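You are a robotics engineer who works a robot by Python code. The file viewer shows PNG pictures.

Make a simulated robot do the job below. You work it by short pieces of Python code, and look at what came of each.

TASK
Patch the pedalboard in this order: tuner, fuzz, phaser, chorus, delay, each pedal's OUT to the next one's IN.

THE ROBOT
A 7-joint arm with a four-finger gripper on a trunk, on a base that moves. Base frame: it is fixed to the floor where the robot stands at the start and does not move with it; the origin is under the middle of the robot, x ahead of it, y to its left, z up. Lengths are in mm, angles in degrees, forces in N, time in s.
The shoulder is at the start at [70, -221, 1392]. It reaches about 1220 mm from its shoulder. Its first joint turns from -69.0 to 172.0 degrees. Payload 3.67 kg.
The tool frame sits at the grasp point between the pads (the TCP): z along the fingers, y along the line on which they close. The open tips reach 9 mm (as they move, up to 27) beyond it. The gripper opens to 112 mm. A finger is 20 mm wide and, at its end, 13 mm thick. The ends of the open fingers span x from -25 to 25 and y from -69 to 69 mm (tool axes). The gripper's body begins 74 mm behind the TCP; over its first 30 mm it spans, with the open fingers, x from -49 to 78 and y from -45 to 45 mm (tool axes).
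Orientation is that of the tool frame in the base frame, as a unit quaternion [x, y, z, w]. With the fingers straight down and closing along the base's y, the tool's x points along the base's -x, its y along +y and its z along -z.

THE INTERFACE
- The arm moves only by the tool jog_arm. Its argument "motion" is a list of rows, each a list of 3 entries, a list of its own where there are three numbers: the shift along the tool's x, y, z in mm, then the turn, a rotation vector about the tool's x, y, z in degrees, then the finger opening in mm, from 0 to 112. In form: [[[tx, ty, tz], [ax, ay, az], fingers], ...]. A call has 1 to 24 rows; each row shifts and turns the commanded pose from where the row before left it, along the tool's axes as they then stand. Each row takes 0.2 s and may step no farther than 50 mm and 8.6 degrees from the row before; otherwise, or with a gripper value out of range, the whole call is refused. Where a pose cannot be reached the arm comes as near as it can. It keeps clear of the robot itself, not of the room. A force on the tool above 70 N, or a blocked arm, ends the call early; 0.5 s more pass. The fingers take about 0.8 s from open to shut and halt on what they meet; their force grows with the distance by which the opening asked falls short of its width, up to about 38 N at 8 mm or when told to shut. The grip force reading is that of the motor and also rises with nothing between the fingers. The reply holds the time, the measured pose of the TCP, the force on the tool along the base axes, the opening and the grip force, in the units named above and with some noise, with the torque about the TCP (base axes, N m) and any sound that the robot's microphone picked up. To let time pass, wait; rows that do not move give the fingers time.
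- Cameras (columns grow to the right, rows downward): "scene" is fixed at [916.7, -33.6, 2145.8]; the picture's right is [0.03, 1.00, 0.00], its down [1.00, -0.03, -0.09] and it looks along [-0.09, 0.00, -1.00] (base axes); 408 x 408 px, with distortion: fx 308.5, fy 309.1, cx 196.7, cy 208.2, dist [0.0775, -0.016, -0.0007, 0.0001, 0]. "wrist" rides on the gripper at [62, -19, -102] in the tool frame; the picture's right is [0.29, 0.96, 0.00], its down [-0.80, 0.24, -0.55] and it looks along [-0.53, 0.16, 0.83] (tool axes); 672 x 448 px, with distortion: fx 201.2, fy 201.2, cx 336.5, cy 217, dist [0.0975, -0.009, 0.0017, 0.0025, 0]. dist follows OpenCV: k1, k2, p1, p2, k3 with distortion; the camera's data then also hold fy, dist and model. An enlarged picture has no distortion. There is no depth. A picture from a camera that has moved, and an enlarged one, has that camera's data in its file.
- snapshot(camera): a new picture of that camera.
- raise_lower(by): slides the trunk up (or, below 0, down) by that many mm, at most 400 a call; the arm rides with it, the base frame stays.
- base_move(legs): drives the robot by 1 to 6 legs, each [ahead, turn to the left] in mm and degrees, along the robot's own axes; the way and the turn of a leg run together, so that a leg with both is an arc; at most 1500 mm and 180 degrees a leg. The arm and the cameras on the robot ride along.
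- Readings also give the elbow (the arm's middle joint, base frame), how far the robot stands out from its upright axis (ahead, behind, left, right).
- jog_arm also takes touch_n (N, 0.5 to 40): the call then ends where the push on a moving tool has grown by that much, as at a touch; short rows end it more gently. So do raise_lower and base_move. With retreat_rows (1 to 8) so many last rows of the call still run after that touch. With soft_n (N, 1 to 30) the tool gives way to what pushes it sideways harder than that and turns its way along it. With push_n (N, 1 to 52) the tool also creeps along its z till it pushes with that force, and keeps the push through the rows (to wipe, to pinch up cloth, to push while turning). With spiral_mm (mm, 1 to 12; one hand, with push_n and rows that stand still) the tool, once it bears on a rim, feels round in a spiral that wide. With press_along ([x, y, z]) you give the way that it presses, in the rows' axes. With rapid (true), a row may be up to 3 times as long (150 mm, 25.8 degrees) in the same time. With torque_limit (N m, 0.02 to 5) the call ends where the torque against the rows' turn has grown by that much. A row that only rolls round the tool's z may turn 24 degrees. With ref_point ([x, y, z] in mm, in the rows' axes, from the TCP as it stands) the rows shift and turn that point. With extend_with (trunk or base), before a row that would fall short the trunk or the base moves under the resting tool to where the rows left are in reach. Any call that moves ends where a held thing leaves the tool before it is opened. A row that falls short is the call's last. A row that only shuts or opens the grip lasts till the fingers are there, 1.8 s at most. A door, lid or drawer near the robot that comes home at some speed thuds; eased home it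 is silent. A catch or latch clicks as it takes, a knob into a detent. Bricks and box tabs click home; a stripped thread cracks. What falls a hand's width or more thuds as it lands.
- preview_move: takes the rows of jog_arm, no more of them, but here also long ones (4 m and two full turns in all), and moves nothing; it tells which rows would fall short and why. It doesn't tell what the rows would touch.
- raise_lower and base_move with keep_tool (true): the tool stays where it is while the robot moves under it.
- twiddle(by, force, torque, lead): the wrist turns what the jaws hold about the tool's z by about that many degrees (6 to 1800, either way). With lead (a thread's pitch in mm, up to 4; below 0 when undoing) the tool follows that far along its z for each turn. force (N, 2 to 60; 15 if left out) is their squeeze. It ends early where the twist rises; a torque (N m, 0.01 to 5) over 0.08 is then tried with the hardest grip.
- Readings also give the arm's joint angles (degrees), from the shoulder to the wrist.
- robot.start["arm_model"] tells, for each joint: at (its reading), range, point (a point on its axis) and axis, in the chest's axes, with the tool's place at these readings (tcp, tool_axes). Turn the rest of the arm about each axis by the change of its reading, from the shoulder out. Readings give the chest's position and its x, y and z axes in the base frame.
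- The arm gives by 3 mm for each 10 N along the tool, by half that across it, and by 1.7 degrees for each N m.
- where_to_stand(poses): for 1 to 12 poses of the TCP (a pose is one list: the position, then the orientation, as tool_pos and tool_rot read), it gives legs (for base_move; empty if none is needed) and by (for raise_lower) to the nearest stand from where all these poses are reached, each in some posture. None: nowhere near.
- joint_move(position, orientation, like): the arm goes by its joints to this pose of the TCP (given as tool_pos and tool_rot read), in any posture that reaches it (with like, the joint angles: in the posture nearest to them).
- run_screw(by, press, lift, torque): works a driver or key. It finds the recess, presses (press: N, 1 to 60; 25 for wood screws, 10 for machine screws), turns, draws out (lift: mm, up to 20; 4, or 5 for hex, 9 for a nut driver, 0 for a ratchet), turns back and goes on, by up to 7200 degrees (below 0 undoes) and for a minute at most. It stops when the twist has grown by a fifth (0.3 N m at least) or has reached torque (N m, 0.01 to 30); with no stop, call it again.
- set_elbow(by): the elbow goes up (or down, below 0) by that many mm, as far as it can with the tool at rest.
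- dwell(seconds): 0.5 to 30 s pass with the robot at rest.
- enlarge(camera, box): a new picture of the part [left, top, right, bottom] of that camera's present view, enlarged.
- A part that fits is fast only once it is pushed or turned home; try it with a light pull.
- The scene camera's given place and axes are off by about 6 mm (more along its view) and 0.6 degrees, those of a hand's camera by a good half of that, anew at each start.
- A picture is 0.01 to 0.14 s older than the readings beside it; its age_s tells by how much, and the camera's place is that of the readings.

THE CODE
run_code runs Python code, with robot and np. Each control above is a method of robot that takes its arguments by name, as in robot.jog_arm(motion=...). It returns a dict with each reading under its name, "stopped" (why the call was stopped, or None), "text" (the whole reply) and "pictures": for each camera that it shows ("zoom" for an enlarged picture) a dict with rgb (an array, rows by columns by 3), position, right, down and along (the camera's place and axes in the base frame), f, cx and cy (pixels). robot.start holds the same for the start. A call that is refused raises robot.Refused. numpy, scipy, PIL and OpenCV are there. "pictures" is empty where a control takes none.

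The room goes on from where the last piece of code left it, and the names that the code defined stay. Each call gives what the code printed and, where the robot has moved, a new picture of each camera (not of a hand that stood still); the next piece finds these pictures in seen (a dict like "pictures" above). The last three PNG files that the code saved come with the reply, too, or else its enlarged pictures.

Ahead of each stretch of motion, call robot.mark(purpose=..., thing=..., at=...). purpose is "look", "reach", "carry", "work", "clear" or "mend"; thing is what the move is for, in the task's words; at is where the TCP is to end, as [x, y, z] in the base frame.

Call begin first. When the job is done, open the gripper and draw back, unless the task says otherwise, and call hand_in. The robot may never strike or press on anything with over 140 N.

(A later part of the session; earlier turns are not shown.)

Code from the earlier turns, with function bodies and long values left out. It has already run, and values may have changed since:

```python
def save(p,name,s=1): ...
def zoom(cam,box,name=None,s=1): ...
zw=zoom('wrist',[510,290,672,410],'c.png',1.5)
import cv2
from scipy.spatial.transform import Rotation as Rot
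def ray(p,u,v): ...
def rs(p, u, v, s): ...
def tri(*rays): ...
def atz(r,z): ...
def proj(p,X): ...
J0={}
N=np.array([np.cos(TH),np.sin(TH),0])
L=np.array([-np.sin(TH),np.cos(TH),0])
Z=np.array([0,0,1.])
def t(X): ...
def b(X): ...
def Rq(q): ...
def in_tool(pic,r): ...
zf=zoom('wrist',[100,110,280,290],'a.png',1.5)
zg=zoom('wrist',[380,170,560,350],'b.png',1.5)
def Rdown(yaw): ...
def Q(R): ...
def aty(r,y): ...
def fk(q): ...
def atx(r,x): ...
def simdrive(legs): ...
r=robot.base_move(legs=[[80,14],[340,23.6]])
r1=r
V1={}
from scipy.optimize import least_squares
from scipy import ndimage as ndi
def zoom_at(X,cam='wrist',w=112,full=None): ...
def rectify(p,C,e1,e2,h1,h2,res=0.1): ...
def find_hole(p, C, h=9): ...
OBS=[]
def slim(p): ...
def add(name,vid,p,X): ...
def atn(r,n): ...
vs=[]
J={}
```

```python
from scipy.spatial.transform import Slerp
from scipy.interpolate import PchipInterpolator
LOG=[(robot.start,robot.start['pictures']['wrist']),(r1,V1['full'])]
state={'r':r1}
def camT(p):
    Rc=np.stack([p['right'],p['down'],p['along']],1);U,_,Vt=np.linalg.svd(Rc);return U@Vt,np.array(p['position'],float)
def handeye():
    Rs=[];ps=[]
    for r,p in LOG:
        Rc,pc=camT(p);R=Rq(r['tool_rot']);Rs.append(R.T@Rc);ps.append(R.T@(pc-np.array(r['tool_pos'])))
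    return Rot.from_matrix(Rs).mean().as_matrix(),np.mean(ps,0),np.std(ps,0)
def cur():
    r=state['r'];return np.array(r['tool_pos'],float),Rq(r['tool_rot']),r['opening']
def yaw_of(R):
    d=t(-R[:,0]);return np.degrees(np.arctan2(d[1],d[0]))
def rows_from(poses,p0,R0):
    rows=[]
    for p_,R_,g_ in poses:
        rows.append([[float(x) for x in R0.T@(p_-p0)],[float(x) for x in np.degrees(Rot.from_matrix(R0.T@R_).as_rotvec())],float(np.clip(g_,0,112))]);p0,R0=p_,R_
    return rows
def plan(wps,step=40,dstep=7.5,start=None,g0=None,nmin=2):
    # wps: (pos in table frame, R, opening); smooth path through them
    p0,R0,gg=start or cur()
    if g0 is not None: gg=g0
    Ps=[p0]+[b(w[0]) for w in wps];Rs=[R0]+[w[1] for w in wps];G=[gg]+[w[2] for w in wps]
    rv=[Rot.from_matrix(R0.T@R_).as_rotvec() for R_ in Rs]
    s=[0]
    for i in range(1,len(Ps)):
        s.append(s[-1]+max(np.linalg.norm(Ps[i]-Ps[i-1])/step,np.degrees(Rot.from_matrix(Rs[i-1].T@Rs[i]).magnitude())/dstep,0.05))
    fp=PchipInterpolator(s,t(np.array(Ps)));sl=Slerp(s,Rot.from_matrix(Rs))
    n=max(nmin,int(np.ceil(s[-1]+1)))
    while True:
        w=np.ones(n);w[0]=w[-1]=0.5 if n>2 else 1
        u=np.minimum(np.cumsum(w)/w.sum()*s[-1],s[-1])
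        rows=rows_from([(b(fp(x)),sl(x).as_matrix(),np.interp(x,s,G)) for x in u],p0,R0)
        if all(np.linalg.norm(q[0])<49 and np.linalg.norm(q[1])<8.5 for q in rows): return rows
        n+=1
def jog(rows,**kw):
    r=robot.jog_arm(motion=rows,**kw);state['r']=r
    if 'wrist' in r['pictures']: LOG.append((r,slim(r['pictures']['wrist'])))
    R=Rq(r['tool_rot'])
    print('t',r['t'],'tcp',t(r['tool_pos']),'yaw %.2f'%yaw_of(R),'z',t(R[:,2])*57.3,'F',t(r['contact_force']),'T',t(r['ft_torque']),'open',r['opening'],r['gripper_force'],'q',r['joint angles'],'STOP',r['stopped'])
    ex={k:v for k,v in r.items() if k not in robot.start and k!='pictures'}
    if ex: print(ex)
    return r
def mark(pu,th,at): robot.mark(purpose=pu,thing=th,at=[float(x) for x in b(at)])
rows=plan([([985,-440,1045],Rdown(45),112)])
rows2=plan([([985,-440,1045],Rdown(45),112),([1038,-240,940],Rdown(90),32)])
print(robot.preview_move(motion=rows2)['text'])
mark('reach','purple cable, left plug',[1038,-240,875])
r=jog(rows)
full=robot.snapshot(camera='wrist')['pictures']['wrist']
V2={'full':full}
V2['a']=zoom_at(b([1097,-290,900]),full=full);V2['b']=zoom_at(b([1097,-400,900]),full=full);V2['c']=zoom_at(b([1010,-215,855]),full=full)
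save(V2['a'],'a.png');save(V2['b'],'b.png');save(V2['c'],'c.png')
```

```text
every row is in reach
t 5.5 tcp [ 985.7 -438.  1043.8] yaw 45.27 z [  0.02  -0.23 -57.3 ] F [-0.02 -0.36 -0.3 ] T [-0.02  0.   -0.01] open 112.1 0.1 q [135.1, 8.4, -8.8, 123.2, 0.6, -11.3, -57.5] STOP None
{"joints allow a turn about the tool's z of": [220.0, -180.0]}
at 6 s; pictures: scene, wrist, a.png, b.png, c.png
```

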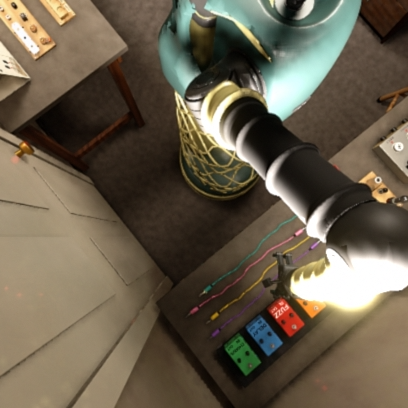

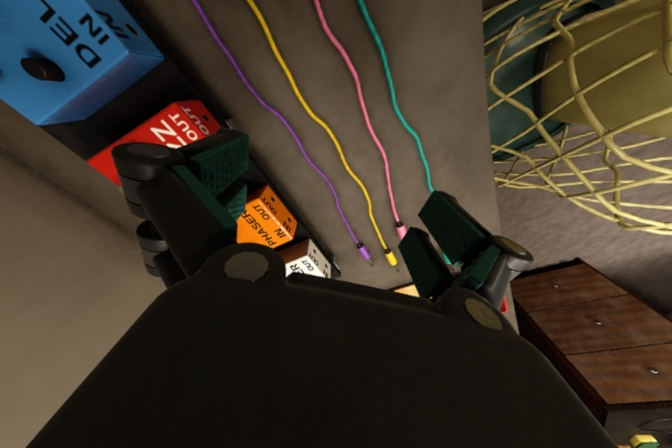

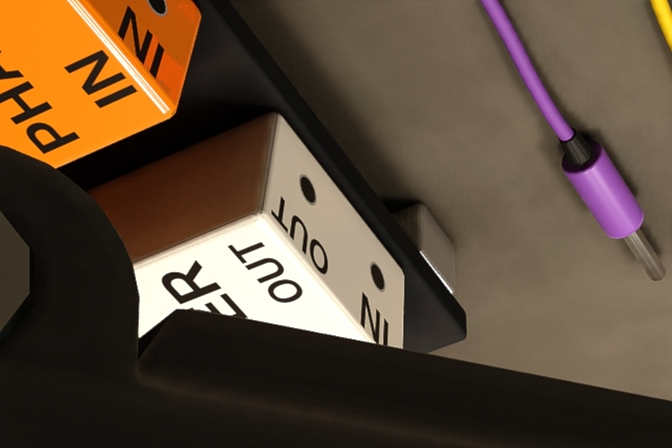

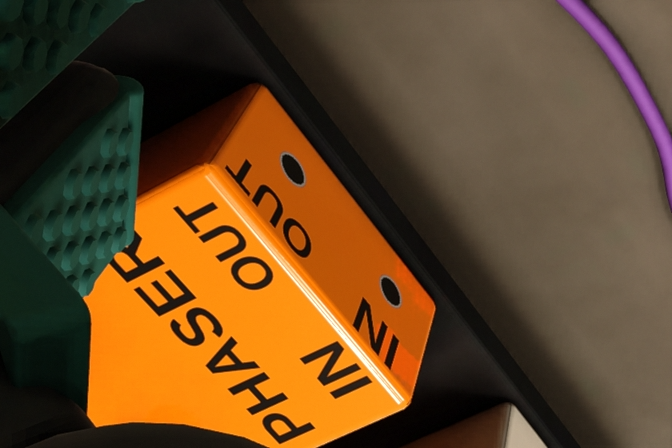

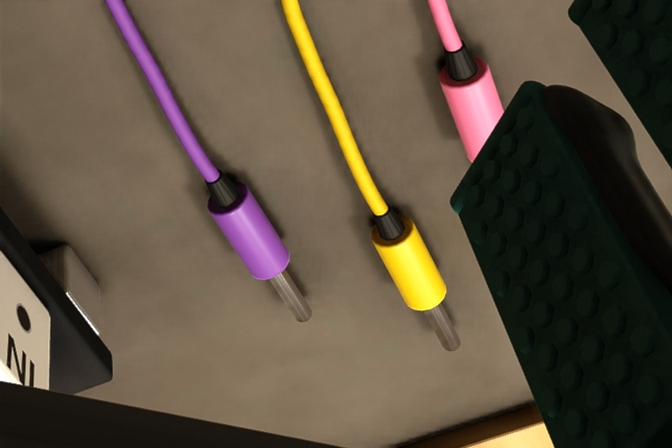

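```python
V2['d']=zoom('wrist',[170,80,254,136]);V2['e']=zoom('wrist',[85,0,169,56])
vs=[]
for k,pp,a in [('tuner_out','a',(308,189)),('tuner_in','a',(378,276)),('phaser_out','b',(293,169)),('phaser_in','b',(391,291))]:
    C=atn(ray(V2[pp],*a),1097);X,rad,vis=find_hole(V2[pp],C);vs.append(vis);add(k,2,V2[pp],X);print(k,t(X),round(rad,2))
save(np.hstack(vs),'a.png');save(V2['d'],'b.png');save(V2['e'],'c.png')
def tri_name(k): 
    rr=[ray(o[2],o[3],o[4]) for o in OBS if o[0]==k]
    X,e=tri(*rr);return X,e
for k in('tuner_out','tuner_in'):
    X,e=tri_name(k);print(k,t(X),e)
for k,a0,a1,a2 in [('pur',(586,318),(327,464),(305,319)),('yel',(679,273),(488,409),(453,349))]:
    X,e=tri(rs(zw,*a0,1.5),rs(V1['d'],*a1,1.5),ray(V2['c'],*a2));print(k,t(X),e)
print(handeye()[1:])
```

```text
tuner_out [1097.   -305.97  898.15] 3.8
tuner_in [1097.   -266.95  898.18] 3.83
phaser_out [1097.   -417.27  898.15] 3.78
phaser_in [1097.   -378.04  898.15] 3.76
tuner_out [1098.85 -307.75  893.65] [4.18, 4.18]
tuner_in [1098.09 -269.65  894.27] [4.66, 4.66]
pur [1036.72 -183.91  851.93] [5.7, 1.84, 3.87]
yel [ 996.67 -146.14  852.44] [5.8, 1.98, 3.82]
(array([  62.54,  -18.46, -102.56]), array([0.92, 0.16, 0.32]))
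at 6 s; pictures: a.png, b.png, c.png
```

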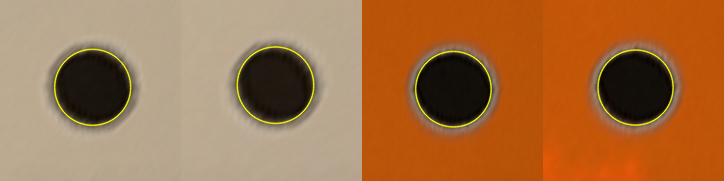

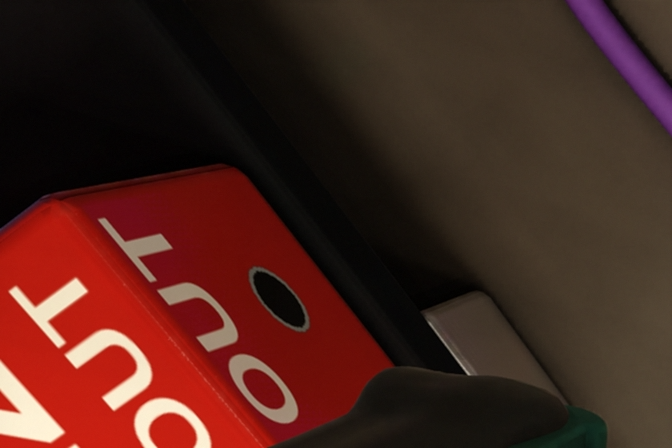

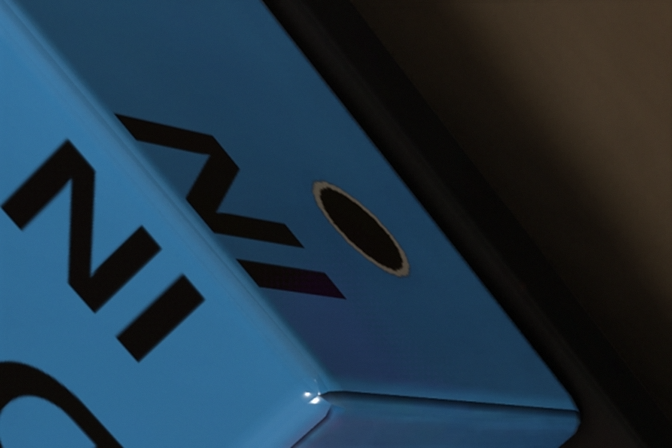

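```python
for k,pp,a in [('fuzz_out','d',(279,299)),('delay_in','e',(361,228))]:
    C=atn(ray(V2[pp],*a),1097);X,rad,vis=find_hole(V2[pp],C);add(k,2,V2[pp],X);print(k,t(X),round(rad,2))
def addpx(name,vid,p,u,v,s=1): OBS.append((name,vid,slim(p),(u+.5)/s-.5,(v+.5)/s-.5))
for k,a0,a1,a2 in [('x_pur',(584,318),(324,463),(303,315)),('x_yel',(677,273),(484,408),(451,345))]:
    addpx(k,0,zw,*a0,1.5);addpx(k,1,V1['d'],*a1,1.5);addpx(k,2,V2['c'],*a2)
addpx('x_screw',0,zw,824,222,1.5);addpx('x_screw',1,V1['d'],696,375,1.5)
JN=['tuner_in','tuner_out','phaser_in','phaser_out','fuzz_in','fuzz_out','delay_in','delay_out','chorus_in','chorus_out']
CAL={'d':np.zeros(6)}
def corr(p,d=None):
    d=CAL['d'] if d is None else d
    Rc,pc=camT(p);R2=Rc@Rot.from_rotvec(np.radians(d[3:])).as_matrix()
    q=dict(p);q['position']=pc+Rc@d[:3];q['right'],q['down'],q['along']=R2.T;return q
def ba(verbose=True,extra=None):
    xs=sorted({o[0] for o in OBS if o[0].startswith('x_')})
    x0=np.r_[CAL['d'],1097,898,0,[t(J0[k])[1]+11 for k in JN],np.array([t(tri_name(k)[0]) for k in xs]).ravel()]
    def pts(x):
        P={k:b([x[6]+x[8]*1e-3*(x[9+i]+500),x[9+i],x[7]]) for i,k in enumerate(JN)}
        P.update({k:b(x[19+3*i:22+3*i]) for i,k in enumerate(xs)});return P
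    def res(x):
        P=pts(x);e=[]
        for k,vid,p,u,v in OBS:
            q=corr(p,x[:6]);dist=np.linalg.norm(P[k]-q['position'])
            sig=(0.15 if not k.startswith('x_') else 0.6)+dist*(0.0003 if vid else 0.001)
            e+=list((proj(q,P[k])[0]-[u,v])/q['f']*((P[k]-q['position'])@q['along'])/sig)
        if extra: e+=list(extra(x[:6]))
        return np.r_[e,x[:3]/2.5,x[3:6]/0.35]
    so=least_squares(res,x0,loss='soft_l1');x=so.x;CAL['d']=x[:6];CAL['P']=pts(x)
    sd=np.sqrt(np.diag(np.linalg.inv(so.jac.T@so.jac)))
    if verbose:
        print('cal',x[:6],'sd',sd[:6],'tool',handeye()[0]@x[:3]);print('n,z,slope',x[6:9],sd[6:9])
        for k,X in CAL['P'].items(): print(k,t(X))
        print('res',so.fun)
ba()
```

```text
fuzz_out [1097.   -529.11  898.08] 3.83
delay_in [1097.   -601.99  898.03] 3.84
cal [-3.88  0.2   0.11 -0.37  0.57 -0.1 ] sd [0.69 1.95 2.28 0.12 0.1  0.12] tool [-1.34 -3.64 -0.02]
n,z,slope [1096.54  903.22   -1.47] [1.64 2.86 2.82]
tuner_in [1096.2  -268.48  903.22]
tuner_out [1096.26 -307.22  903.22]
phaser_in [1096.36 -378.54  903.22]
phaser_out [1096.42 -417.19  903.22]
fuzz_in [1096.52 -488.16  903.22]
fuzz_out [1096.58 -526.71  903.22]
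delay_in [1096.68 -597.59  903.22]
delay_out [1096.74 -636.11  903.22]
chorus_in [1096.84 -707.04  903.22]
chorus_out [1096.9  -745.56  903.22]
x_pur [1036.31 -182.86  858.22]
x_screw [960.01 -84.7  860.15]
x_yel [ 996.39 -144.68  858.28]
res [-0.03  0.13 -0.05  0.22  0.01 -0.03  0.08 -0.03 -0.08 -0.36  0.09 -0.38 -0.01  0.26 -0.49  0.14 -0.02  0.17 -0.08  0.08 -0.    0.   -0.03  0.03
  0.06  0.08 -0.04 -0.02  0.01 -0.16 -0.08  0.44  0.25 -0.22  0.21 -0.03 -0.03  0.22  0.06 -0.26  0.88  0.39 -0.34 -0.36 -1.55  0.08  0.05 -1.06
  1.62 -0.3 ]
at 6 s; pictures: none, as the robot has not moved
```

```python
r=jog(plan([([1028,-275,960],Rdown(83),45),([1037,-241,925],Rdown(91),32)]))
full=robot.snapshot(camera='wrist')['pictures']['wrist']
V3={'full':full}
V3['a']=zoom_at(b([1037,-220,858]),full=full,w=150);save(V3['a'],'a.png',1.5)
V3['b']=zoom_at(b([1096,-285,903]),full=full,w=180);save(V3['b'],'b.png')
V3['c']=zoom_at(b([985,-150,858]),full=full,w=150);save(V3['c'],'c.png')
```

```text
t 7.6 tcp [1036.08 -242.28  924.4 ] yaw 90.70 z [ -0.1    0.21 -57.3 ] F [-0.81 -0.89  0.6 ] T [ 0.03  0.03 -0.01] open 31.5 0.0 q [119.6, -5.3, 5.5, 111.5, -14.0, -8.4, -69.1] STOP None
{"joints allow a turn about the tool's z of": [170.0, -150.0]}
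at 8 s; pictures: scene, wrist, a.png, b.png, c.png
```

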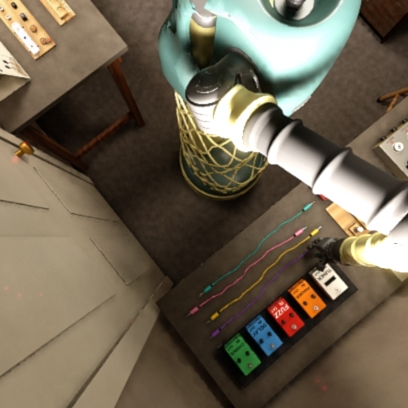

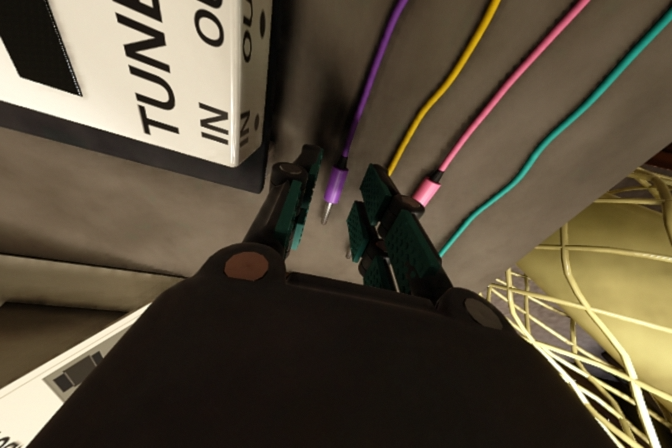

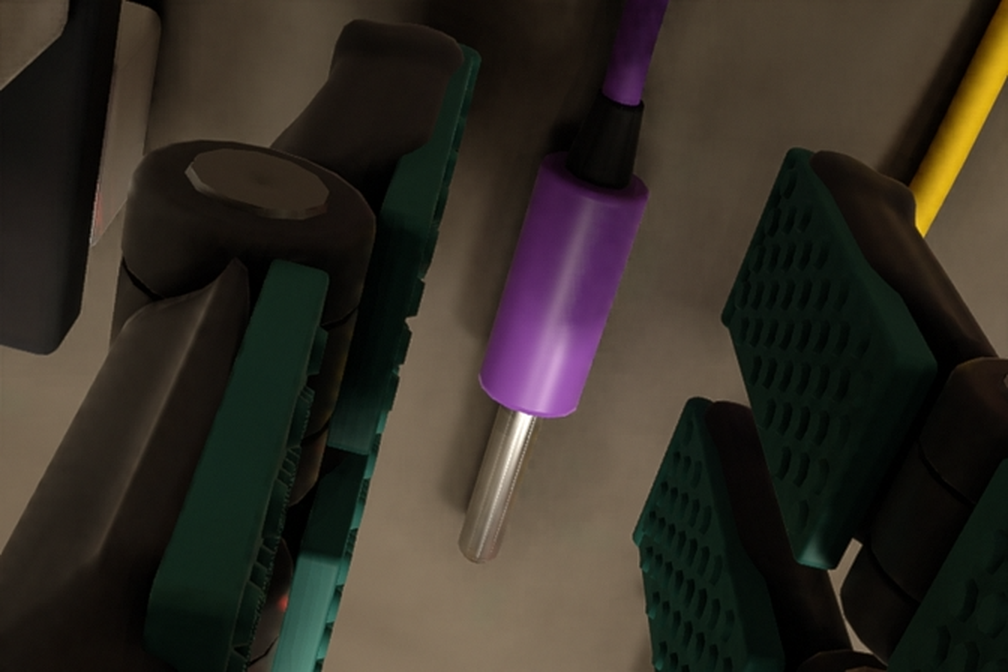

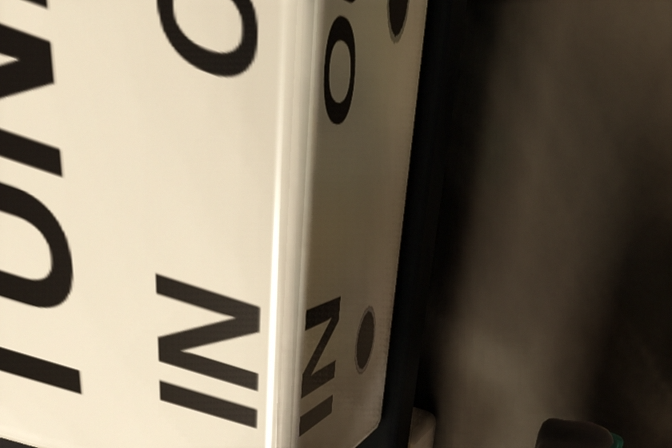

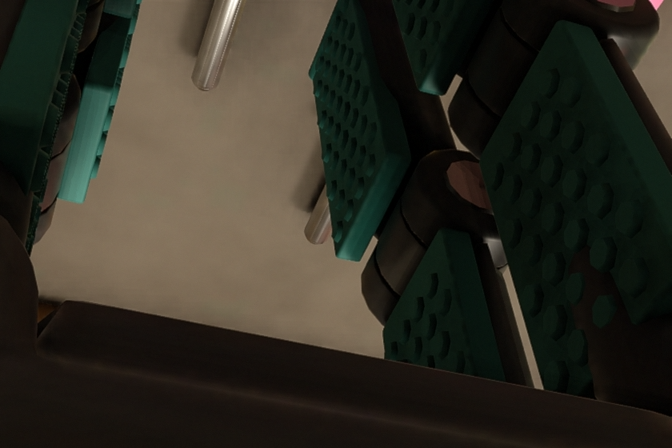

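```python
V3['d']=zoom('wrist',[210,0,322,75])
vs=[]
for k,pp in [('tuner_in','b'),('tuner_out','d')]:
    q=corr(V3[pp]);X,rad,vis=find_hole(q,CAL['P'][k]);vs.append(vis);OBS.append((k,3,slim(V3[pp]),*proj(q,X)[0]));print(k,t(X),rad)
save(np.hstack(vs),'b.png')
addpx('x_pur',3,V3['a'],479,549,1.5);addpx('x_yel',3,V3['c'],317,232)
ba()
HUE={'pur':(128,152),'yel':(18,32),'pink':(160,180),'teal':(76,92)}
def cmask(p,col):
    hsv=cv2.cvtColor(cv2.GaussianBlur(p['rgb'],(0,0),0.8),cv2.COLOR_RGB2HSV);lo,hi=HUE[col]
    smin={'pur':70,'yel':150,'pink':60,'teal':100}[col]
    m=((hsv[...,0]>=lo)&(hsv[...,0]<=hi)&(hsv[...,1]>smin)&(hsv[...,2]>25)).astype(np.uint8)
    return m
def dirv(yaw,pitch=0):
    a,c=np.radians([yaw,pitch]);return b([np.cos(a)*np.cos(c),np.sin(a)*np.cos(c),np.sin(c)])
def cyl(F,d,s0,s1,R,n=48):
    e1=np.cross(d,Z);e1/=np.linalg.norm(e1);e2=np.cross(d,e1);an=np.linspace(0,2*np.pi,n,endpoint=False)[:,None]
    c=R*(np.cos(an)*e1+np.sin(an)*e2);return np.vstack([F+s0*d+c,F+s1*d+c])
def hull(p,X): return cv2.convexHull(proj(p,X).astype(np.float32))
PG={'R':8.,'Lb':33.,'Lp':28.5}
def draw_plug(p,F,d,im=None,s=1.5):
    im=cv2.resize(p['rgb'],None,fx=s,fy=s,interpolation=cv2.INTER_CUBIC) if im is None else im
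    for X in (cyl(F,d,0,-PG['Lb'],PG['R']),cyl(F,d,0,PG['Lp'],3.17)):
        h=(hull(p,X)+.5)*s-.5;cv2.polylines(im,[(h*16).astype(np.int32)],True,(255,255,255),1,cv2.LINE_AA,4)
    return im
def body_contour(p,col,F,d):
    m=cmask(p,col);m=cv2.morphologyEx(m,cv2.MORPH_CLOSE,np.ones((3,3),np.uint8))
    lab,n=ndi.label(m);hm=np.zeros_like(m);cv2.fillConvexPoly(hm,hull(p,cyl(F,d,0,-PG['Lb'],PG['R'])).astype(np.int32),1)
    k=np.bincount(lab[(hm>0)&(m>0)]).argmax()
    c=max(cv2.findContours((lab==k).astype(np.uint8),cv2.RETR_EXTERNAL,cv2.CHAIN_APPROX_NONE)[0],key=len)[:,0].astype(float)
    return c[::2]
def sdist(h,c): return np.array([cv2.pointPolygonTest(h,(float(u),float(v)),True) for u,v in c])
def fit_plug(pics,col,F0,yaw0,zfix=None,free_geo=False,pitch0=0,free_pitch=False):
    pics=[corr(p) for p in pics];cs=[body_contour(p,col,b(F0),dirv(yaw0,pitch0)) for p in pics]
    def res(x):
        F=b(x[:3]);d=dirv(x[3],x[4]);e=[]
        for p,c in zip(pics,cs):
            e+=list(sdist(hull(p,cyl(F,d,0,-x[6],x[5])),c)-0.3)
        return np.r_[e,(x[2]-zfix)*100 if zfix else 0,(x[4]-pitch0)*(0.3 if free_pitch else 100),(x[5]-PG['R'])*(0 if free_geo else 300),(x[6]-PG['Lb'])*(0 if free_geo else 300)]
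    x=np.r_[F0,yaw0,pitch0,PG['R'],PG['Lb']]
    def jac(x,f):
        return np.stack([(f(x+0.03*e)-f(x-0.03*e))/0.06 for e in np.eye(7)],1)
    for fs in (6,1.5,0.7):
        for it in range(8):
            e=res(x);Jm=jac(x,res);w=1/(1+(e/fs)**2);w[-4:]=1
            x=x-np.linalg.lstsq(Jm*np.sqrt(w)[:,None],e*np.sqrt(w),rcond=None)[0]
    e=res(x)[:-4]
    print('plug',col,'front',x[:3],'yaw %.2f pitch %.2f R %.2f Lb %.2f'%tuple(x[3:]),'inliers %.2f'%np.mean(abs(e)<1.2))
    return x
x=fit_plug([V3['a'],V2['c']],'pur',[1037,-211,858],91,free_geo=True)
PG['R'],PG['Lb']=x[5:7]
save(np.hstack([draw_plug(corr(V3['a']),b(x[:3]),dirv(x[3]))[:,250:750],draw_plug(corr(V2['c']),b(x[:3]),dirv(x[3]))[:,150:650]]),'a.png')
def tool_from_cam(p):
    Rc,pc=camT(p);Rh,ph,_=handeye();R=Rc@Rh.T;return pc-R@ph,R
def to_tool(p):
    o,R=tool_from_cam(p);q=corr(p);q['position']=R.T@(q['position']-o)
    for k in('right','down','along'): q[k]=R.T@q[k]
    return q
print('tool',t(tool_from_cam(V3['a'])[0]),handeye()[1:])
g=to_tool(V3['a'])
for a in [(789,149),(722,320),(689,399),(633,540),(935,370),(800,560)]: print('R',aty(rs(g,*a,1.5),15.75))
g=to_tool(zg);f=to_tool(zf)
for a in [(402,80),(341,175),(572,252),(470,360),(313,217),(264,294),(430,418)]: print('R',aty(rs(g,*a,1.5),56))
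for a in [(695,93),(690,222),(522,195),(683,277),(678,375)]: print('L',aty(rs(f,*a,1.5),-56))
```

```text
tuner_in [1096.2  -271.52  907.66] 2.9933803501151517
tuner_out [1096.26 -313.61  910.3 ] 2.1553743820894957
cal [-6.07  1.41  1.48 -0.16  0.73  0.18] sd [0.83 1.96 2.66 0.12 0.09 0.09] tool [-3.66 -5.24  0.45]
n,z,slope [1098.12  901.42    3.8 ] [0.91 3.22 2.33]
tuner_in [1099.   -268.56  901.42]
tuner_out [1098.83 -312.99  901.42]
phaser_in [1098.59 -378.42  901.42]
phaser_out [1098.44 -417.11  901.42]
fuzz_in [1098.17 -488.7   901.42]
fuzz_out [1098.02 -526.97  901.42]
delay_in [1097.75 -598.03  901.42]
delay_out [1097.6  -637.05  901.42]
chorus_in [1097.33 -708.    901.42]
chorus_out [1097.19 -746.48  901.42]
x_pur [1036.02 -187.38  861.58]
x_screw [961.57 -87.06 862.4 ]
x_yel [ 996.59 -150.24  862.55]
res [ -0.03   0.11  -0.05   0.21   0.01  -0.03   1.63   0.36   1.34   0.01   0.08  -0.35   1.18  -1.55  -3.78  -0.84 -14.63 -14.16  -3.33   0.64  -1.13
   0.74  -1.61   0.92  -0.36  -0.41   0.11  -1.18   0.6    0.83   0.37  -0.11   1.55  -0.23   0.47   1.49   0.14  -0.07   1.7   -0.05   1.6    0.52
  -0.45  -0.47   0.58   0.     6.51   1.57  -1.26  -4.73  -0.83  -2.35  -2.43   0.56   0.59  -0.44   2.07   0.51]
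plug pur front [1035.76 -214.98  867.32] yaw 91.31 pitch 0.00 R 6.54 Lb 28.18 inliers 0.73
tool [1035.16 -240.96  924.78] (array([  62.54,  -18.46, -102.56]), array([0.92, 0.16, 0.32]))
R [18.47 15.75 43.54]
R [-2.54 15.75 42.59]
R [-13.77  15.75  42.98]
R [-35.19  15.75  42.43]
R [ 23.01  15.75 -15.95]
R [ 0.55 15.75 -9.31]
R [20.63 56.   17.69]
R [ 0.05 56.   17.98]
R [ 21.89  56.   -30.44]
R [  1.93  56.   -29.69]
R [-10.41  56.    18.41]
R [-31.3   56.    18.59]
R [ -8.59  56.   -31.03]
L [ 25.79 -56.     1.28]
L [  7.27 -56.     2.87]
L [ 26.82 -56.   -40.12]
L [ -0.89 -56.     1.45]
L [-18.99 -56.     2.24]
at 8 s; pictures: b.png, a.png
```

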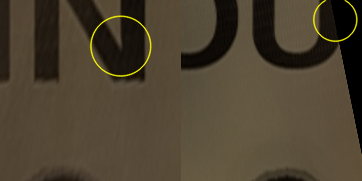

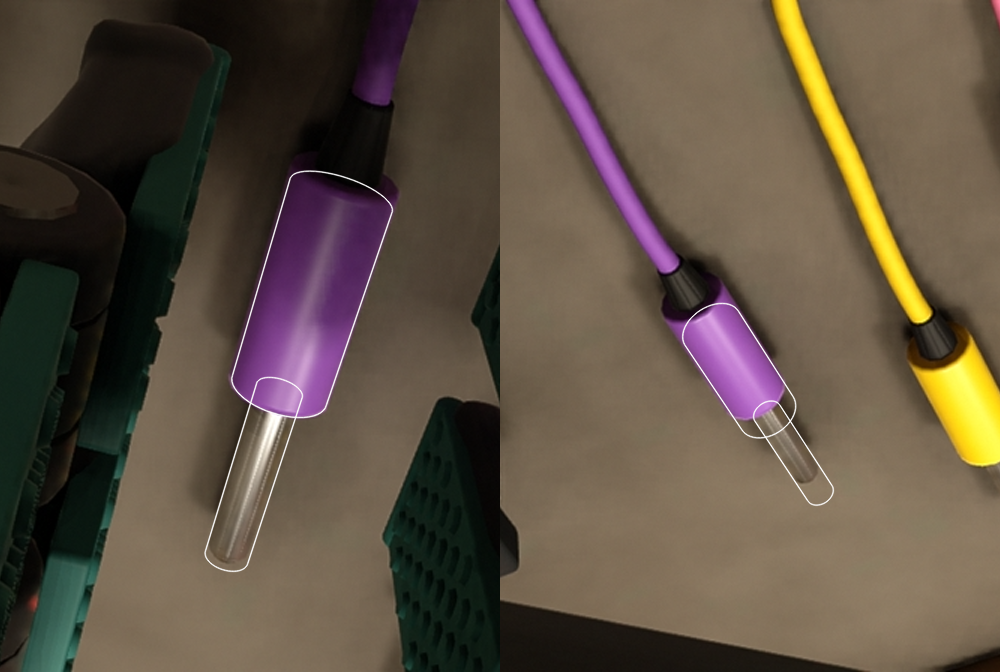

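```python
OBS[:]=[o for o in OBS if not(o[1]==3 and o[0].startswith('tuner'))]
CAL['d']=np.zeros(6)
vs=[]
for k,pp in [('tuner_in','b'),('tuner_out','d')]:
    q=V3[pp];C=atn(ray(V3['b'],366,339),1097) if k=='tuner_in' else C-38.7*L
    X,rad,vis=find_hole(q,C,6);vs.append(vis);OBS.append((k,3,slim(V3[pp]),*proj(q,X)[0]));print(k,t(X),rad)
save(np.hstack(vs),'b.png')
# pad tip corners: (pic, px, x, side, opening)
PADS=[(zg,(402,79),25,1,112),(zg,(340,176),5,1,112),(zg,(313,216),-5,1,112),(zg,(263,294),-25,1,112),(zf,(696,92),25,-1,112),(zf,(691,223),5,-1,112),(zf,(684,276),-5,-1,112),(zf,(679,377),-25,-1,112),
(V3['a'],(788,148),25,1,32),(V3['a'],(721,320),5,1,32),(V3['a'],(688,398),-5,1,32),(V3['a'],(632,541),-25,1,32),(V3['a'],(481,52),25,-1,32)]
def padres(d,show=False):
    old=CAL['d'];CAL['d']=d;e=[];zs={112:[],32:[]}
    for p_,a,x_,sd_,op in PADS:
        o,dd=rs(to_tool(p_),*a,1.5);X=atx((o,dd),x_)
        zs[op].append(X)
        if show: print(op,X,aty((o,dd),sd_*op/2))
    CAL['d']=old
    return zs
ba()
padres(CAL['d'],True);
```

```text
tuner_in [1097.   -265.35  880.24] 4.301927772214376
tuner_out [1097.   -310.47  879.66] 3.8001822362045234
cal [-2.32 -5.84 -2.95 -0.75  0.24  0.16] sd [0.59 3.28 4.58 0.11 0.09 0.07] tool [ 5.55 -4.1   0.77]
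n,z,slope [1090.67  907.61    6.67] [0.66 5.5  1.94]
tuner_in [1092.16 -276.82  907.61]
tuner_out [1091.92 -313.42  907.61]
phaser_in [1091.44 -385.54  907.61]
phaser_out [1091.18 -423.6   907.61]
fuzz_in [1090.73 -492.3   907.61]
fuzz_out [1090.47 -531.07  907.61]
delay_in [1090.   -600.6   907.61]
delay_out [1089.75 -638.68  907.61]
chorus_in [1089.28 -708.84  907.61]
chorus_out [1089.03 -746.94  907.61]
x_pur [1034.1  -189.9   861.86]
x_screw [959.06 -90.04 862.47]
x_yel [ 994.6  -151.95  861.78]
res [ 0.06 -0.25  0.01 -0.03  0.01 -0.04 -0.03  0.06 -2.25 -0.53 -0.02  0.08 -1.19  0.84 -0.08  0.33  4.46  4.01  1.   -0.61  0.38 -0.3   0.53 -0.4
  0.34  0.7  -0.47  0.38 -0.23  0.24 -1.32  0.42  1.14 -0.37 -0.18  0.56 -1.08  0.07  1.1  -0.74  1.2   0.49 -0.4  -0.43 -0.1   0.83 -0.4   1.56
 -0.6   0.06 -0.54 -0.99 -0.93 -2.34 -1.18 -2.13  0.68  0.46]
112 [25.   62.74 27.51] [28.4 56.  17.3]
112 [ 5.   59.19 22.25] [ 7.46 56.   17.41]
112 [-5.   58.69 21.97] [-2.58 56.   17.87]
112 [-25.    56.94  19.51] [-23.89  56.    18.07]
112 [ 25.   -64.05  28.51] [ 33.36 -56.     3.22]
112 [  5.   -61.75  22.7 ] [ 14.26 -56.     4.43]
112 [ -5.   -62.15  21.98] [  6.36 -56.     2.74]
112 [-25.   -61.18  19.45] [-12.51 -56.     3.18]
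32 [25.   16.74 46.41] [25.81 16.   43.63]
32 [ 5.   15.76 41.73] [ 4.6  16.   42.64]
32 [-5.   15.11 39.93] [-6.73 16.   43.29]
32 [-25.    14.58  37.19] [-28.55  16.    42.49]
32 [ 25.   -18.67  47.61] [ -4.59 -16.   150.19]
at 8 s; pictures: b.png
```

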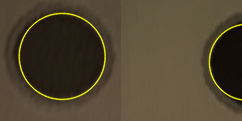

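```python
OBS[:]=[o for o in OBS if not(o[1]==3 and o[0].startswith('tuner'))]
CAL['d']=np.zeros(6)
vs=[]
for k,pp,C in [('tuner_in','b',[1092.5,-270,896]),('tuner_out','d',[1092.5,-309,896])]:
    q=V3[pp]
    C=atn(ray(V3['b'],366,339),1092.3) if k=='tuner_in' else C0-39*L
    C0=C
    X,rad,vis=find_hole(q,C,7);vs.append(vis);OBS.append((k,3,slim(V3[pp]),*proj(q,X)[0]));print(k,t(X),rad)
save(np.hstack(vs),'b.png',2)
ba()
for o in OBS:
    q=corr(o[2]);P=CAL['P'][o[0]];oo,dd=ray(q,o[3],o[4]);print(o[0],o[1],t((oo+dd*((P-oo)@dd))-P))
padres(CAL['d'],True);
for V in (V1,V2,V3): print(t(V['a']['position']),t(V['full']['position']),V['a']['age_s'])
```

```text
tuner_in [1092.3  -269.38  896.64] 3.9647299321349383
tuner_out [1092.3  -310.56  895.97] 3.9850125682843287
cal [-2.29 -6.02 -3.04 -0.76  0.21  0.17] sd [0.59 3.36 4.7  0.11 0.09 0.07] tool [ 5.75 -4.13  0.8 ]
n,z,slope [1090.66  907.64    6.9 ] [0.66 5.65 1.95]
tuner_in [1092.2  -276.81  907.64]
tuner_out [1091.94 -314.31  907.64]
phaser_in [1091.45 -385.7   907.64]
phaser_out [1091.18 -423.76  907.64]
fuzz_in [1090.71 -492.45  907.64]
fuzz_out [1090.44 -531.23  907.64]
delay_in [1089.96 -600.75  907.64]
delay_out [1089.7  -638.83  907.64]
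chorus_in [1089.21 -709.    907.64]
chorus_out [1088.95 -747.11  907.64]
x_pur [1034.2  -190.06  861.85]
x_screw [959.16 -90.29 862.45]
x_yel [ 994.71 -152.13  861.76]
res [ 0.07 -0.29  0.02 -0.06  0.02 -0.07 -0.05  0.04 -2.28 -0.54 -0.02  0.08 -0.88  0.81 -0.54  0.39  2.97  2.04  1.36 -0.3   0.39 -0.3   0.55 -0.42
  0.3   0.76 -0.55  0.46 -0.11  0.24 -1.31  0.45  1.1  -0.44 -0.06  0.57 -1.09  0.09  1.04 -0.85  1.29  0.51 -0.41 -0.45 -0.1   0.76 -0.38  1.44
 -0.46 -0.08 -0.67 -0.79 -0.92 -2.41 -1.22 -2.18  0.61  0.48]
chorus_out 1 [0.07 0.   0.05]
chorus_in 1 [0.01 0.   0.01]
delay_out 1 [ 0.01 -0.    0.01]
delay_in 1 [-0.01  0.01 -0.01]
fuzz_out 1 [-0.12  0.61  0.17]
fuzz_in 1 [-0.02  0.   -0.01]
tuner_in 0 [-0.71  1.32 -0.53]
tuner_out 0 [-0.36  0.75 -0.24]
tuner_out 2 [ 0.46 -0.72 -0.29]
tuner_in 2 [ 0.33 -0.13  0.06]
phaser_out 2 [0.1  0.   0.06]
phaser_in 2 [ 0.14 -0.    0.08]
fuzz_out 2 [-0.06 -0.15 -0.01]
delay_in 2 [-0.15 -0.02 -0.07]
x_pur 0 [-0.25  0.31 -0.25]
x_pur 1 [-0.76  0.43  0.18]
x_pur 2 [ 0.84 -0.1   0.14]
x_yel 0 [-0.55  0.52 -0.65]
x_yel 1 [-0.44  0.34  0.31]
x_yel 2 [0.93 0.14 0.31]
x_screw 0 [ 0.09 -0.82 -1.16]
x_screw 1 [0.15 0.19 0.34]
x_pur 3 [ 0.06 -0.41 -0.3 ]
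x_yel 3 [-0.06 -0.73 -0.67]
tuner_in 3 [-0.08 -0.   -0.02]
tuner_out 3 [-0.12  0.07 -0.04]
112 [25.   62.92 27.9 ] [28.5  56.   17.41]
112 [ 5.   59.28 22.52] [ 7.54 56.   17.53]
112 [-5.   58.76 22.2 ] [-2.51 56.   17.99]
112 [-25.    56.98  19.68] [-23.85  56.    18.19]
112 [ 25.   -64.27  29.  ] [ 33.59 -56.     3.07]
112 [  5.   -61.92  23.02] [ 14.53 -56.     4.24]
112 [ -5.   -62.31  22.25] [  6.64 -56.     2.55]
112 [-25.   -61.32  19.65] [-12.18 -56.     2.96]
32 [25.   16.79 46.88] [25.87 16.   43.89]
32 [ 5.   15.77 42.04] [ 4.61 16.   42.91]
32 [-5.  15.1 40.2] [-6.74 16.   43.57]
32 [-25.    14.56  37.39] [-28.62  16.    42.79]
32 [ 25.   -18.72  48.11] [ -5.5  -16.   153.71]
[ 857.95 -663.87 1235.2 ] [ 857.95 -663.87 1235.2 ] 0.041
[ 954.75 -495.07 1147.4 ] [ 954.75 -495.07 1147.4 ] 0.043
[1054.8  -303.53 1027.1 ] [1054.8  -303.53 1027.1 ] 0.031
at 8 s; pictures: b.png
```

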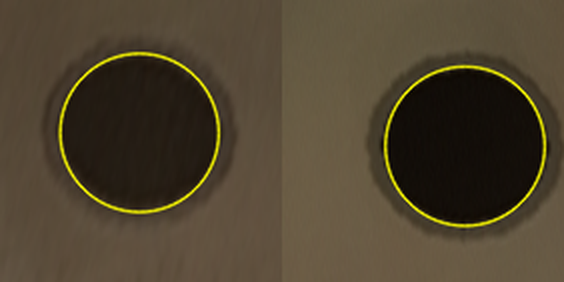

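```python
SYM=[((zf,(686,584)),(zg,(560,529))),((zf,(352,159)),(zg,(668,284)))]
def padfit_res(d,y):
    old=CAL['d'];CAL['d']=d;e=[]
    xo,xi,dl,z112,z32=y[:5]
    for p_,a,x_,sd_,op in PADS:
        o,dd=rs(to_tool(p_),*a,1.5);X=np.array([np.sign(x_)*(xo if abs(x_)>10 else xi),sd_*(op/2+dl),z112 if op==112 else z32])
        e+=list(np.cross(X-o,dd)/0.3)
    for i,pr_ in enumerate(SYM):
        X=y[5+3*i:8+3*i]
        for (p_,a),s_ in zip(pr_,(-1,1)):
            o,dd=rs(to_tool(p_),*a,1.5);e+=list(np.cross(X*[1,s_,1]-o,dd)/0.15)
    CAL['d']=old
    return np.r_[e,(xo-24.8)/.3,(xi-5.2)/.3,(dl-.5)/1,(z112-9)/2,(z32-27)/2]
y0=np.array([25,5,0,9,27,26,27,-74,26,69,-36.])
so=least_squares(lambda x:np.r_[padfit_res(x[:6],x[6:]),x[:3]/3,x[3:6]/0.35],np.r_[np.zeros(6),y0])
print(so.x,handeye()[0]@so.x[:3]);print(np.sqrt(np.diag(np.linalg.inv(so.jac.T@so.jac))));print(so.fun)
dpad=so.x[:6];ypad=so.x[6:]
for r_,p_ in LOG:
    Rc,pc=camT(p_);R=Rq(r_['tool_rot']);print(R.T@(pc-np.array(r_['tool_pos'])),np.degrees(Rot.from_matrix(handeye()[0].T@R.T@Rc).as_rotvec()),r_['t'])
CAL['d']=dpad
for o in OBS:
    q=corr(o[2]);rr=ray(q,o[3],o[4]);print(o[0],o[1],t(atz(rr,858 if o[0].startswith('x_') else 900)))
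```

```text
[ -0.87   1.65  -1.73  -0.29   0.29   0.18  24.83   4.88  -0.26   9.88  27.17  26.88  27.29 -76.03  25.69  69.14 -37.22] [-0.65 -0.71 -2.36]
[0.69 0.98 1.21 0.29 0.26 0.08 0.15 0.12 0.21 1.29 1.33 0.98 0.67 1.51 0.48 0.69 1.46]
[-1.1  -0.39 -0.1  -0.61 -0.44 -0.01  0.25  0.66 -0.29  0.75  0.34  0.34  0.2   0.2   0.13 -1.16 -0.2  -0.64  0.41  0.41  0.37 -0.15 -0.12 -0.15
  0.48 -0.61  0.3  -0.15  0.64 -0.23  0.36 -0.02  0.19 -0.08 -0.56  0.09  0.58  0.28  0.15  0.17 -1.17 -0.12  0.66  0.83 -0.53 -0.06  0.19  0.11
 -0.08 -0.15  0.15  0.11 -1.08 -0.76  0.44  0.08 -0.29  0.55 -0.58 -0.83  0.82  0.51]
[  63.46  -18.62 -102.24] [-0.01 -0.04 -0.14] 0.0
[  61.62  -18.3  -102.87] [0.01 0.04 0.14] 3.8
chorus_out 1 [1099.18 -746.14  900.  ]
chorus_in 1 [1099.31 -706.97  900.  ]
delay_out 1 [1099.7 -634.9  900. ]
delay_in 1 [1099.87 -595.8   900.  ]
fuzz_out 1 [1100.26 -523.77  900.  ]
fuzz_in 1 [1100.45 -484.7   900.  ]
tuner_in 0 [1109.71 -269.02  900.  ]
tuner_out 0 [1110.3 -307.4  900. ]
tuner_out 2 [1098.08 -303.03  900.  ]
tuner_in 2 [1098.25 -263.49  900.  ]
phaser_out 2 [1097.63 -415.26  900.  ]
phaser_in 2 [1097.79 -375.79  900.  ]
fuzz_out 2 [1097.15 -527.29  900.  ]
delay_in 2 [1096.84 -599.85  900.  ]
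x_pur 0 [1042.13 -186.72  858.  ]
x_pur 1 [1038.89 -180.04  858.  ]
x_pur 2 [1036.84 -180.06  858.  ]
x_yel 0 [1002.01 -148.54  858.  ]
x_yel 1 [ 999.27 -141.28  858.  ]
x_yel 2 [ 996.77 -141.28  858.  ]
x_screw 0 [968.65 -86.67 858.  ]
x_screw 1 [964.04 -77.24 858.  ]
x_pur 3 [1030.08 -181.43  858.  ]
x_yel 3 [ 989.41 -143.34  858.  ]
tuner_in 3 [1091.75 -268.63  900.  ]
tuner_out 3 [1091.53 -309.4   900.  ]
at 8 s; pictures: none, as the robot has not moved
```

```python
print(state['r']['text']);print(state['r']['pictures'].keys())
for i in range(3):
    s_=robot.snapshot(camera='wrist');p_=s_['pictures']['wrist'];print(s_['text'],t(p_['position']),p_['along'].tolist())
r=robot.dwell(seconds=0.5);print(t(r['tool_pos']),r['tool_rot'],r['joint angles'],r['chest position'])
p_=robot.snapshot(camera='wrist')['pictures']['wrist'];print(t(p_['position']),p_['along'].tolist())
print(t(seen['wrist']['position']),seen['wrist']['along'].tolist())
print('img shift',cv2.phaseCorrelate(p_['rgb'][:150].mean(2),V3['full']['rgb'][:150].mean(2)))
for r_ in (robot.start,r1,state['r'],r):
    o,R,_=fk(r_['joint angles']);C=np.array(r_['chest axes']).T
    print(t(C@o+r_['chest position']),t(r_['tool_pos']),np.degrees(Rot.from_matrix((C@R).T@Rq(r_['tool_rot'])).as_rotvec()))
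```

```text
t: 7.6
tool_pos: [968.7, 440.2, 924.4]
tool_rot: [0.9, -0.436, -0.002, 0.0]
contact_force: [-0.1, -1.2, 0.6]
ft_torque: [0.01, 0.04, -0.01]
opening: 31.5
gripper_force: 0.0
joint angles: [119.6, -5.3, 5.5, 111.5, -14.0, -8.4, -69.1]
elbow: [908.1, 353.7, 1617.9]
joints allow a turn about the tool's z of: [170.0, -150.0]
trunk travel left (down, up): [-840.0, 0.0]
robot x, y, heading: [380.3, 152.3, 38.1]
stands out: [699.0, 280.0, 300.0, 300.0]
chest position: [381.2, 156.7, 1391.8]
chest axes: [[0.7878, 0.6159, -0.0001], [-0.6159, 0.7878, 0.0005], [0.0004, -0.0004, 1.0]]
dict_keys([])
taken [1054.8  -303.53 1027.1 ] [-0.4577, 0.3171, -0.8306]
taken [1054.8  -303.53 1027.1 ] [-0.4577, 0.3171, -0.8306]
taken [1054.8  -303.53 1027.1 ] [-0.4577, 0.3171, -0.8306]
[1036.12 -242.06  924.6 ] [0.9, -0.436, -0.002, 0.0] [119.7, -5.3, 5.5, 111.6, -14.0, -8.3, -69.1] [381.1, 156.9, 1391.7]
[1054.58 -303.48 1027.3 ] [-0.4571, 0.3187, -0.8304]
[1054.8  -303.53 1027.1 ] [-0.4577, 0.3171, -0.8306]
img shift ((0.4131281237822577, 0.3106861408443251), 1.0180549526856553)
[  81.9  -744.31 1133.01] [  81.65 -745.08 1131.4 ] [-0.13 -0.01  0.1 ]
[ 918.96 -643.35 1132.25] [ 919.54 -645.03 1132.4 ] [-0.06 -0.03  0.03]
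[1035.34 -241.74  924.45] [1036.08 -242.28  924.4 ] [ 0.08 -0.08 -0.01]
[1035.35 -241.45  925.13] [1036.12 -242.06  924.6 ] [-0.01 -0.07  0.01]
at 8 s; pictures: scene, wrist
```

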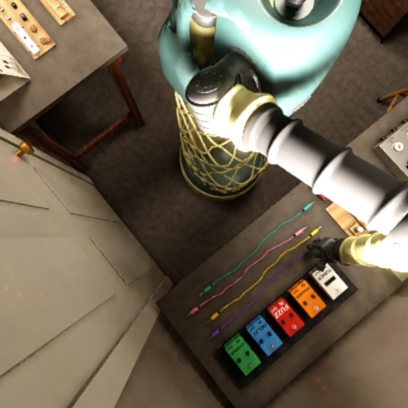

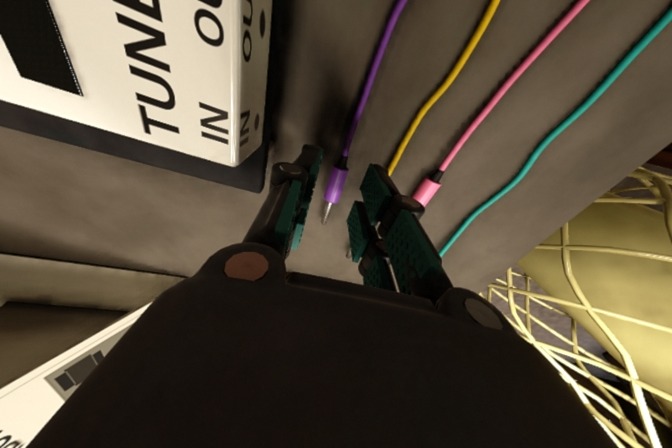

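```python
LOG.append((r,slim(p_)));LOG.append((state['r'],slim(V3['full'])));state['r']=r
def jog(rows,**kw):
    r=robot.jog_arm(motion=rows,**kw);state['r']=r
    state['full']=robot.snapshot(camera='wrist')['pictures']['wrist'];LOG.append((r,slim(state['full'])))
    R=Rq(r['tool_rot'])
    print('t',r['t'],'tcp',t(r['tool_pos']),'yaw %.2f'%yaw_of(R),'z',t(R[:,2])*57.3,'F',t(r['contact_force']),'T',t(r['ft_torque']),'open',r['opening'],r['gripper_force'],'q',r['joint angles'],'STOP',r['stopped'])
    ex={k:v for k,v in r.items() if k not in robot.start and k!='pictures' and not k.startswith('joints allow')}
    if ex: print(ex)
    return r
HE=handeye();print(HE[1:])
def tool_from_cam(p):
    Rc,pc=camT(p);R=Rc@HE[0].T;return pc-R@HE[1],R
def pert(q,v):
    # world-frame shift and turn about the camera's place
    q=dict(q);R=Rot.from_rotvec(np.radians(v[3:])).as_matrix();q['position']=q['position']+b(v[:3])
    for k in('right','down','along'): q[k]=R@q[k]
    return q
def ba2(sp=0.8,sr=0.12,verbose=True):
    xs=sorted({o[0] for o in OBS if o[0].startswith('x_')});vids=sorted({o[1] for o in OBS})
    x0=np.r_[dpad,ypad,1095,903,0,-268,38.6,110,np.array([t(tri_name(k)[0]) for k in xs]).ravel(),np.zeros(6*len(vids))]
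    iv=23+3*len(xs)
    def pts(x):
        n0,z0,sl,l0,s,pp=x[17:23];P={}
        for i,k in enumerate(JN):
            l_=l0-(i//2)*pp-(i%2)*s;P[k]=b([n0+sl*1e-3*(l_+500),l_,z0])
        P.update({k:b(x[23+3*i:26+3*i]) for i,k in enumerate(xs)});return P
    def res(x):
        P=pts(x);e=[];pv=x[iv:].reshape(-1,6)
        for k,vid,p,u,v in OBS:
            q=pert(corr(p,x[:6]),pv[vids.index(vid)]);dist=np.linalg.norm(P[k]-q['position'])
            sig=(0.08 if not k.startswith('x_') else 0.5)+dist*0.0003
            e+=list((proj(q,P[k])[0]-[u,v])/q['f']*((P[k]-q['position'])@q['along'])/sig)
        return np.r_[e,x[:3]/2.5,x[3:6]/0.35,(pv/[sp,sp,sp,sr,sr,sr]).ravel(),padfit_res(x[:6],x[6:17])]
    so=least_squares(res,x0);x=so.x;CAL['d']=x[:6];CAL['P']=pts(x);CAL['pv']=dict(zip(vids,x[iv:].reshape(-1,6)))
    sd=np.sqrt(np.diag(np.linalg.inv(so.jac.T@so.jac)))
    print('cost',2*so.cost,'n',len(so.fun)-len(x),'cal',x[:6],'sd',sd[:6],'tool',HE[0]@x[:3],'pads',x[6:11]);print('n,z,slope,l0,s,p',x[17:23],sd[17:23])
    if verbose:
        for k in xs: print(k,t(CAL['P'][k]))
        print(x[iv:].reshape(-1,6));print('res',so.fun[:2*len(OBS)])
ba2();ba2(2.5,0.25)
```

```text
(array([  61.86,  -18.06, -102.75]), array([0.94, 0.43, 0.3 ]))
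cost 28.349915919298873 n 82 cal [-1.68  0.99 -2.24 -0.22  0.5   0.11] sd [0.3  0.73 1.15 0.11 0.11 0.06] tool [-0.09 -1.73 -2.41] pads [24.87  4.89 -0.12  9.99 27.53]
n,z,slope,l0,s,p [1091.48  907.72   -0.34 -271.8    38.21  108.42] [0.68 1.56 1.72 0.81 0.15 0.28]
x_pur [1032.41 -186.72  863.27]
x_screw [957.12 -88.97 864.82]
x_yel [ 992.86 -149.19  863.37]
[[ 0.04  0.01  0.15  0.06 -0.05  0.  ]
 [-0.57  0.33 -0.15 -0.11 -0.02  0.09]
 [-0.59  0.06  0.04 -0.07  0.04  0.07]
 [ 1.11 -0.4  -0.03  0.02 -0.02 -0.01]]
res [-0.17  0.18 -0.09  0.33 -0.32 -0.09  0.11 -0.01  0.15 -0.4   0.7  -0.35  0.42  0.18 -0.14 -0.02 -0.22 -0.18 -0.22 -0.2   0.19  0.14  0.26  0.31
 -0.07 -0.1  -0.06 -0.01 -0.25 -0.37 -0.03  0.76  0.45  0.16 -0.71 -0.03 -0.22  0.22  0.39 -0.24  0.45  0.24 -0.4  -0.41  0.14 -0.23 -0.19  0.87
  0.34 -0.51 -0.5   0.26]
cost 21.16116232164714 n 82 cal [-1.37  0.83 -1.94 -0.3   0.37  0.11] sd [0.46 0.78 1.16 0.16 0.17 0.07] tool [-0.03 -1.43 -2.07] pads [24.83  4.88 -0.24  9.99 27.33]
n,z,slope,l0,s,p [1091.61  907.8     1.31 -272.22   38.14  108.34] [1.83 2.43 2.99 1.99 0.25 0.66]
x_pur [1033.21 -187.    863.05]
x_screw [958.22 -89.07 864.24]
x_yel [ 993.73 -149.44  863.09]
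[[ 0.04  0.26  0.4   0.09 -0.05  0.06]
 [-1.36  0.61 -0.37 -0.06 -0.03  0.05]
 [-0.6   0.02  0.08 -0.11  0.02  0.04]
 [ 1.92 -0.89 -0.12  0.02  0.01  0.01]]
res [ 0.14  0.12 -0.12  0.23 -0.31 -0.09 -0.13 -0.02  0.07 -0.28  0.47 -0.22  0.37  0.26 -0.12 -0.18 -0.22 -0.04 -0.29 -0.14  0.15  0.15  0.09  0.17
  0.01 -0.05 -0.   -0.04 -0.2  -0.37  0.12  0.81  0.44  0.07 -0.63  0.03  0.01  0.27  0.4  -0.33  0.39  0.22 -0.35 -0.36  0.08 -0.36 -0.29  0.59
  0.38 -0.1  -0.36  0.03]
at 8 s; pictures: none, as the robot has not moved
```

```python
ba2(verbose=False)
def body_contour(p,col,F,d):
    m=cmask(p,col);m=cv2.morphologyEx(m,cv2.MORPH_CLOSE,np.ones((3,3),np.uint8))
    lab,n=ndi.label(m);hm=np.zeros_like(m);cv2.fillConvexPoly(hm,hull(p,cyl(F,d,0,-PG['Lb'],PG['R'])).astype(np.int32),1)
    k=np.bincount(lab[(hm>0)&(m>0)]).argmax()
    c=max(cv2.findContours((lab==k).astype(np.uint8),cv2.RETR_EXTERNAL,cv2.CHAIN_APPROX_NONE)[0],key=len)[:,0].astype(float)
    h=cv2.convexHull(c.astype(np.float32))
    c=c[sdist(h,c)<1.2]
    return c[::2]
PG.update(R=7.,Lb=32.)
x=fit_plug([V3['a']],'pur',[1031,-213,863.2],91,zfix=863.2,free_geo=True)
PG['R'],PG['Lb']=x[5:7];PG['Lp']=28
x2=fit_plug([V2['c']],'pur',[1032,-213,863.2],91,zfix=863.2,free_geo=True)
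save(np.hstack([draw_plug(corr(V3['a']),b(x[:3]),dirv(x[3]))[:,250:750],draw_plug(corr(V2['c']),b(x2[:3]),dirv(x2[3]))[:,150:650]]),'a.png')
o,R=tool_from_cam(V3['a']);print(t(o),yaw_of(R),R.T@(b(x[:3])-o))
```

```text
cost 28.349915919298873 n 82 cal [-1.68  0.99 -2.24 -0.22  0.5   0.11] sd [0.3  0.73 1.15 0.11 0.11 0.06] tool [-0.09 -1.73 -2.41] pads [24.87  4.89 -0.12  9.99 27.53]
n,z,slope,l0,s,p [1091.48  907.72   -0.34 -271.8    38.21  108.42] [0.68 1.56 1.72 0.81 0.15 0.28]
plug pur front [1031.89 -214.39  863.2 ] yaw 91.25 pitch 0.00 R 6.82 Lb 29.69 inliers 0.97
plug pur front [1034.38 -215.09  863.2 ] yaw 91.20 pitch -0.00 R 6.87 Lb 28.83 inliers 0.99
[1035.64 -241.6   924.58] 90.69850911690033 [-27.09   3.21  61.47]
at 8 s; pictures: a.png
```

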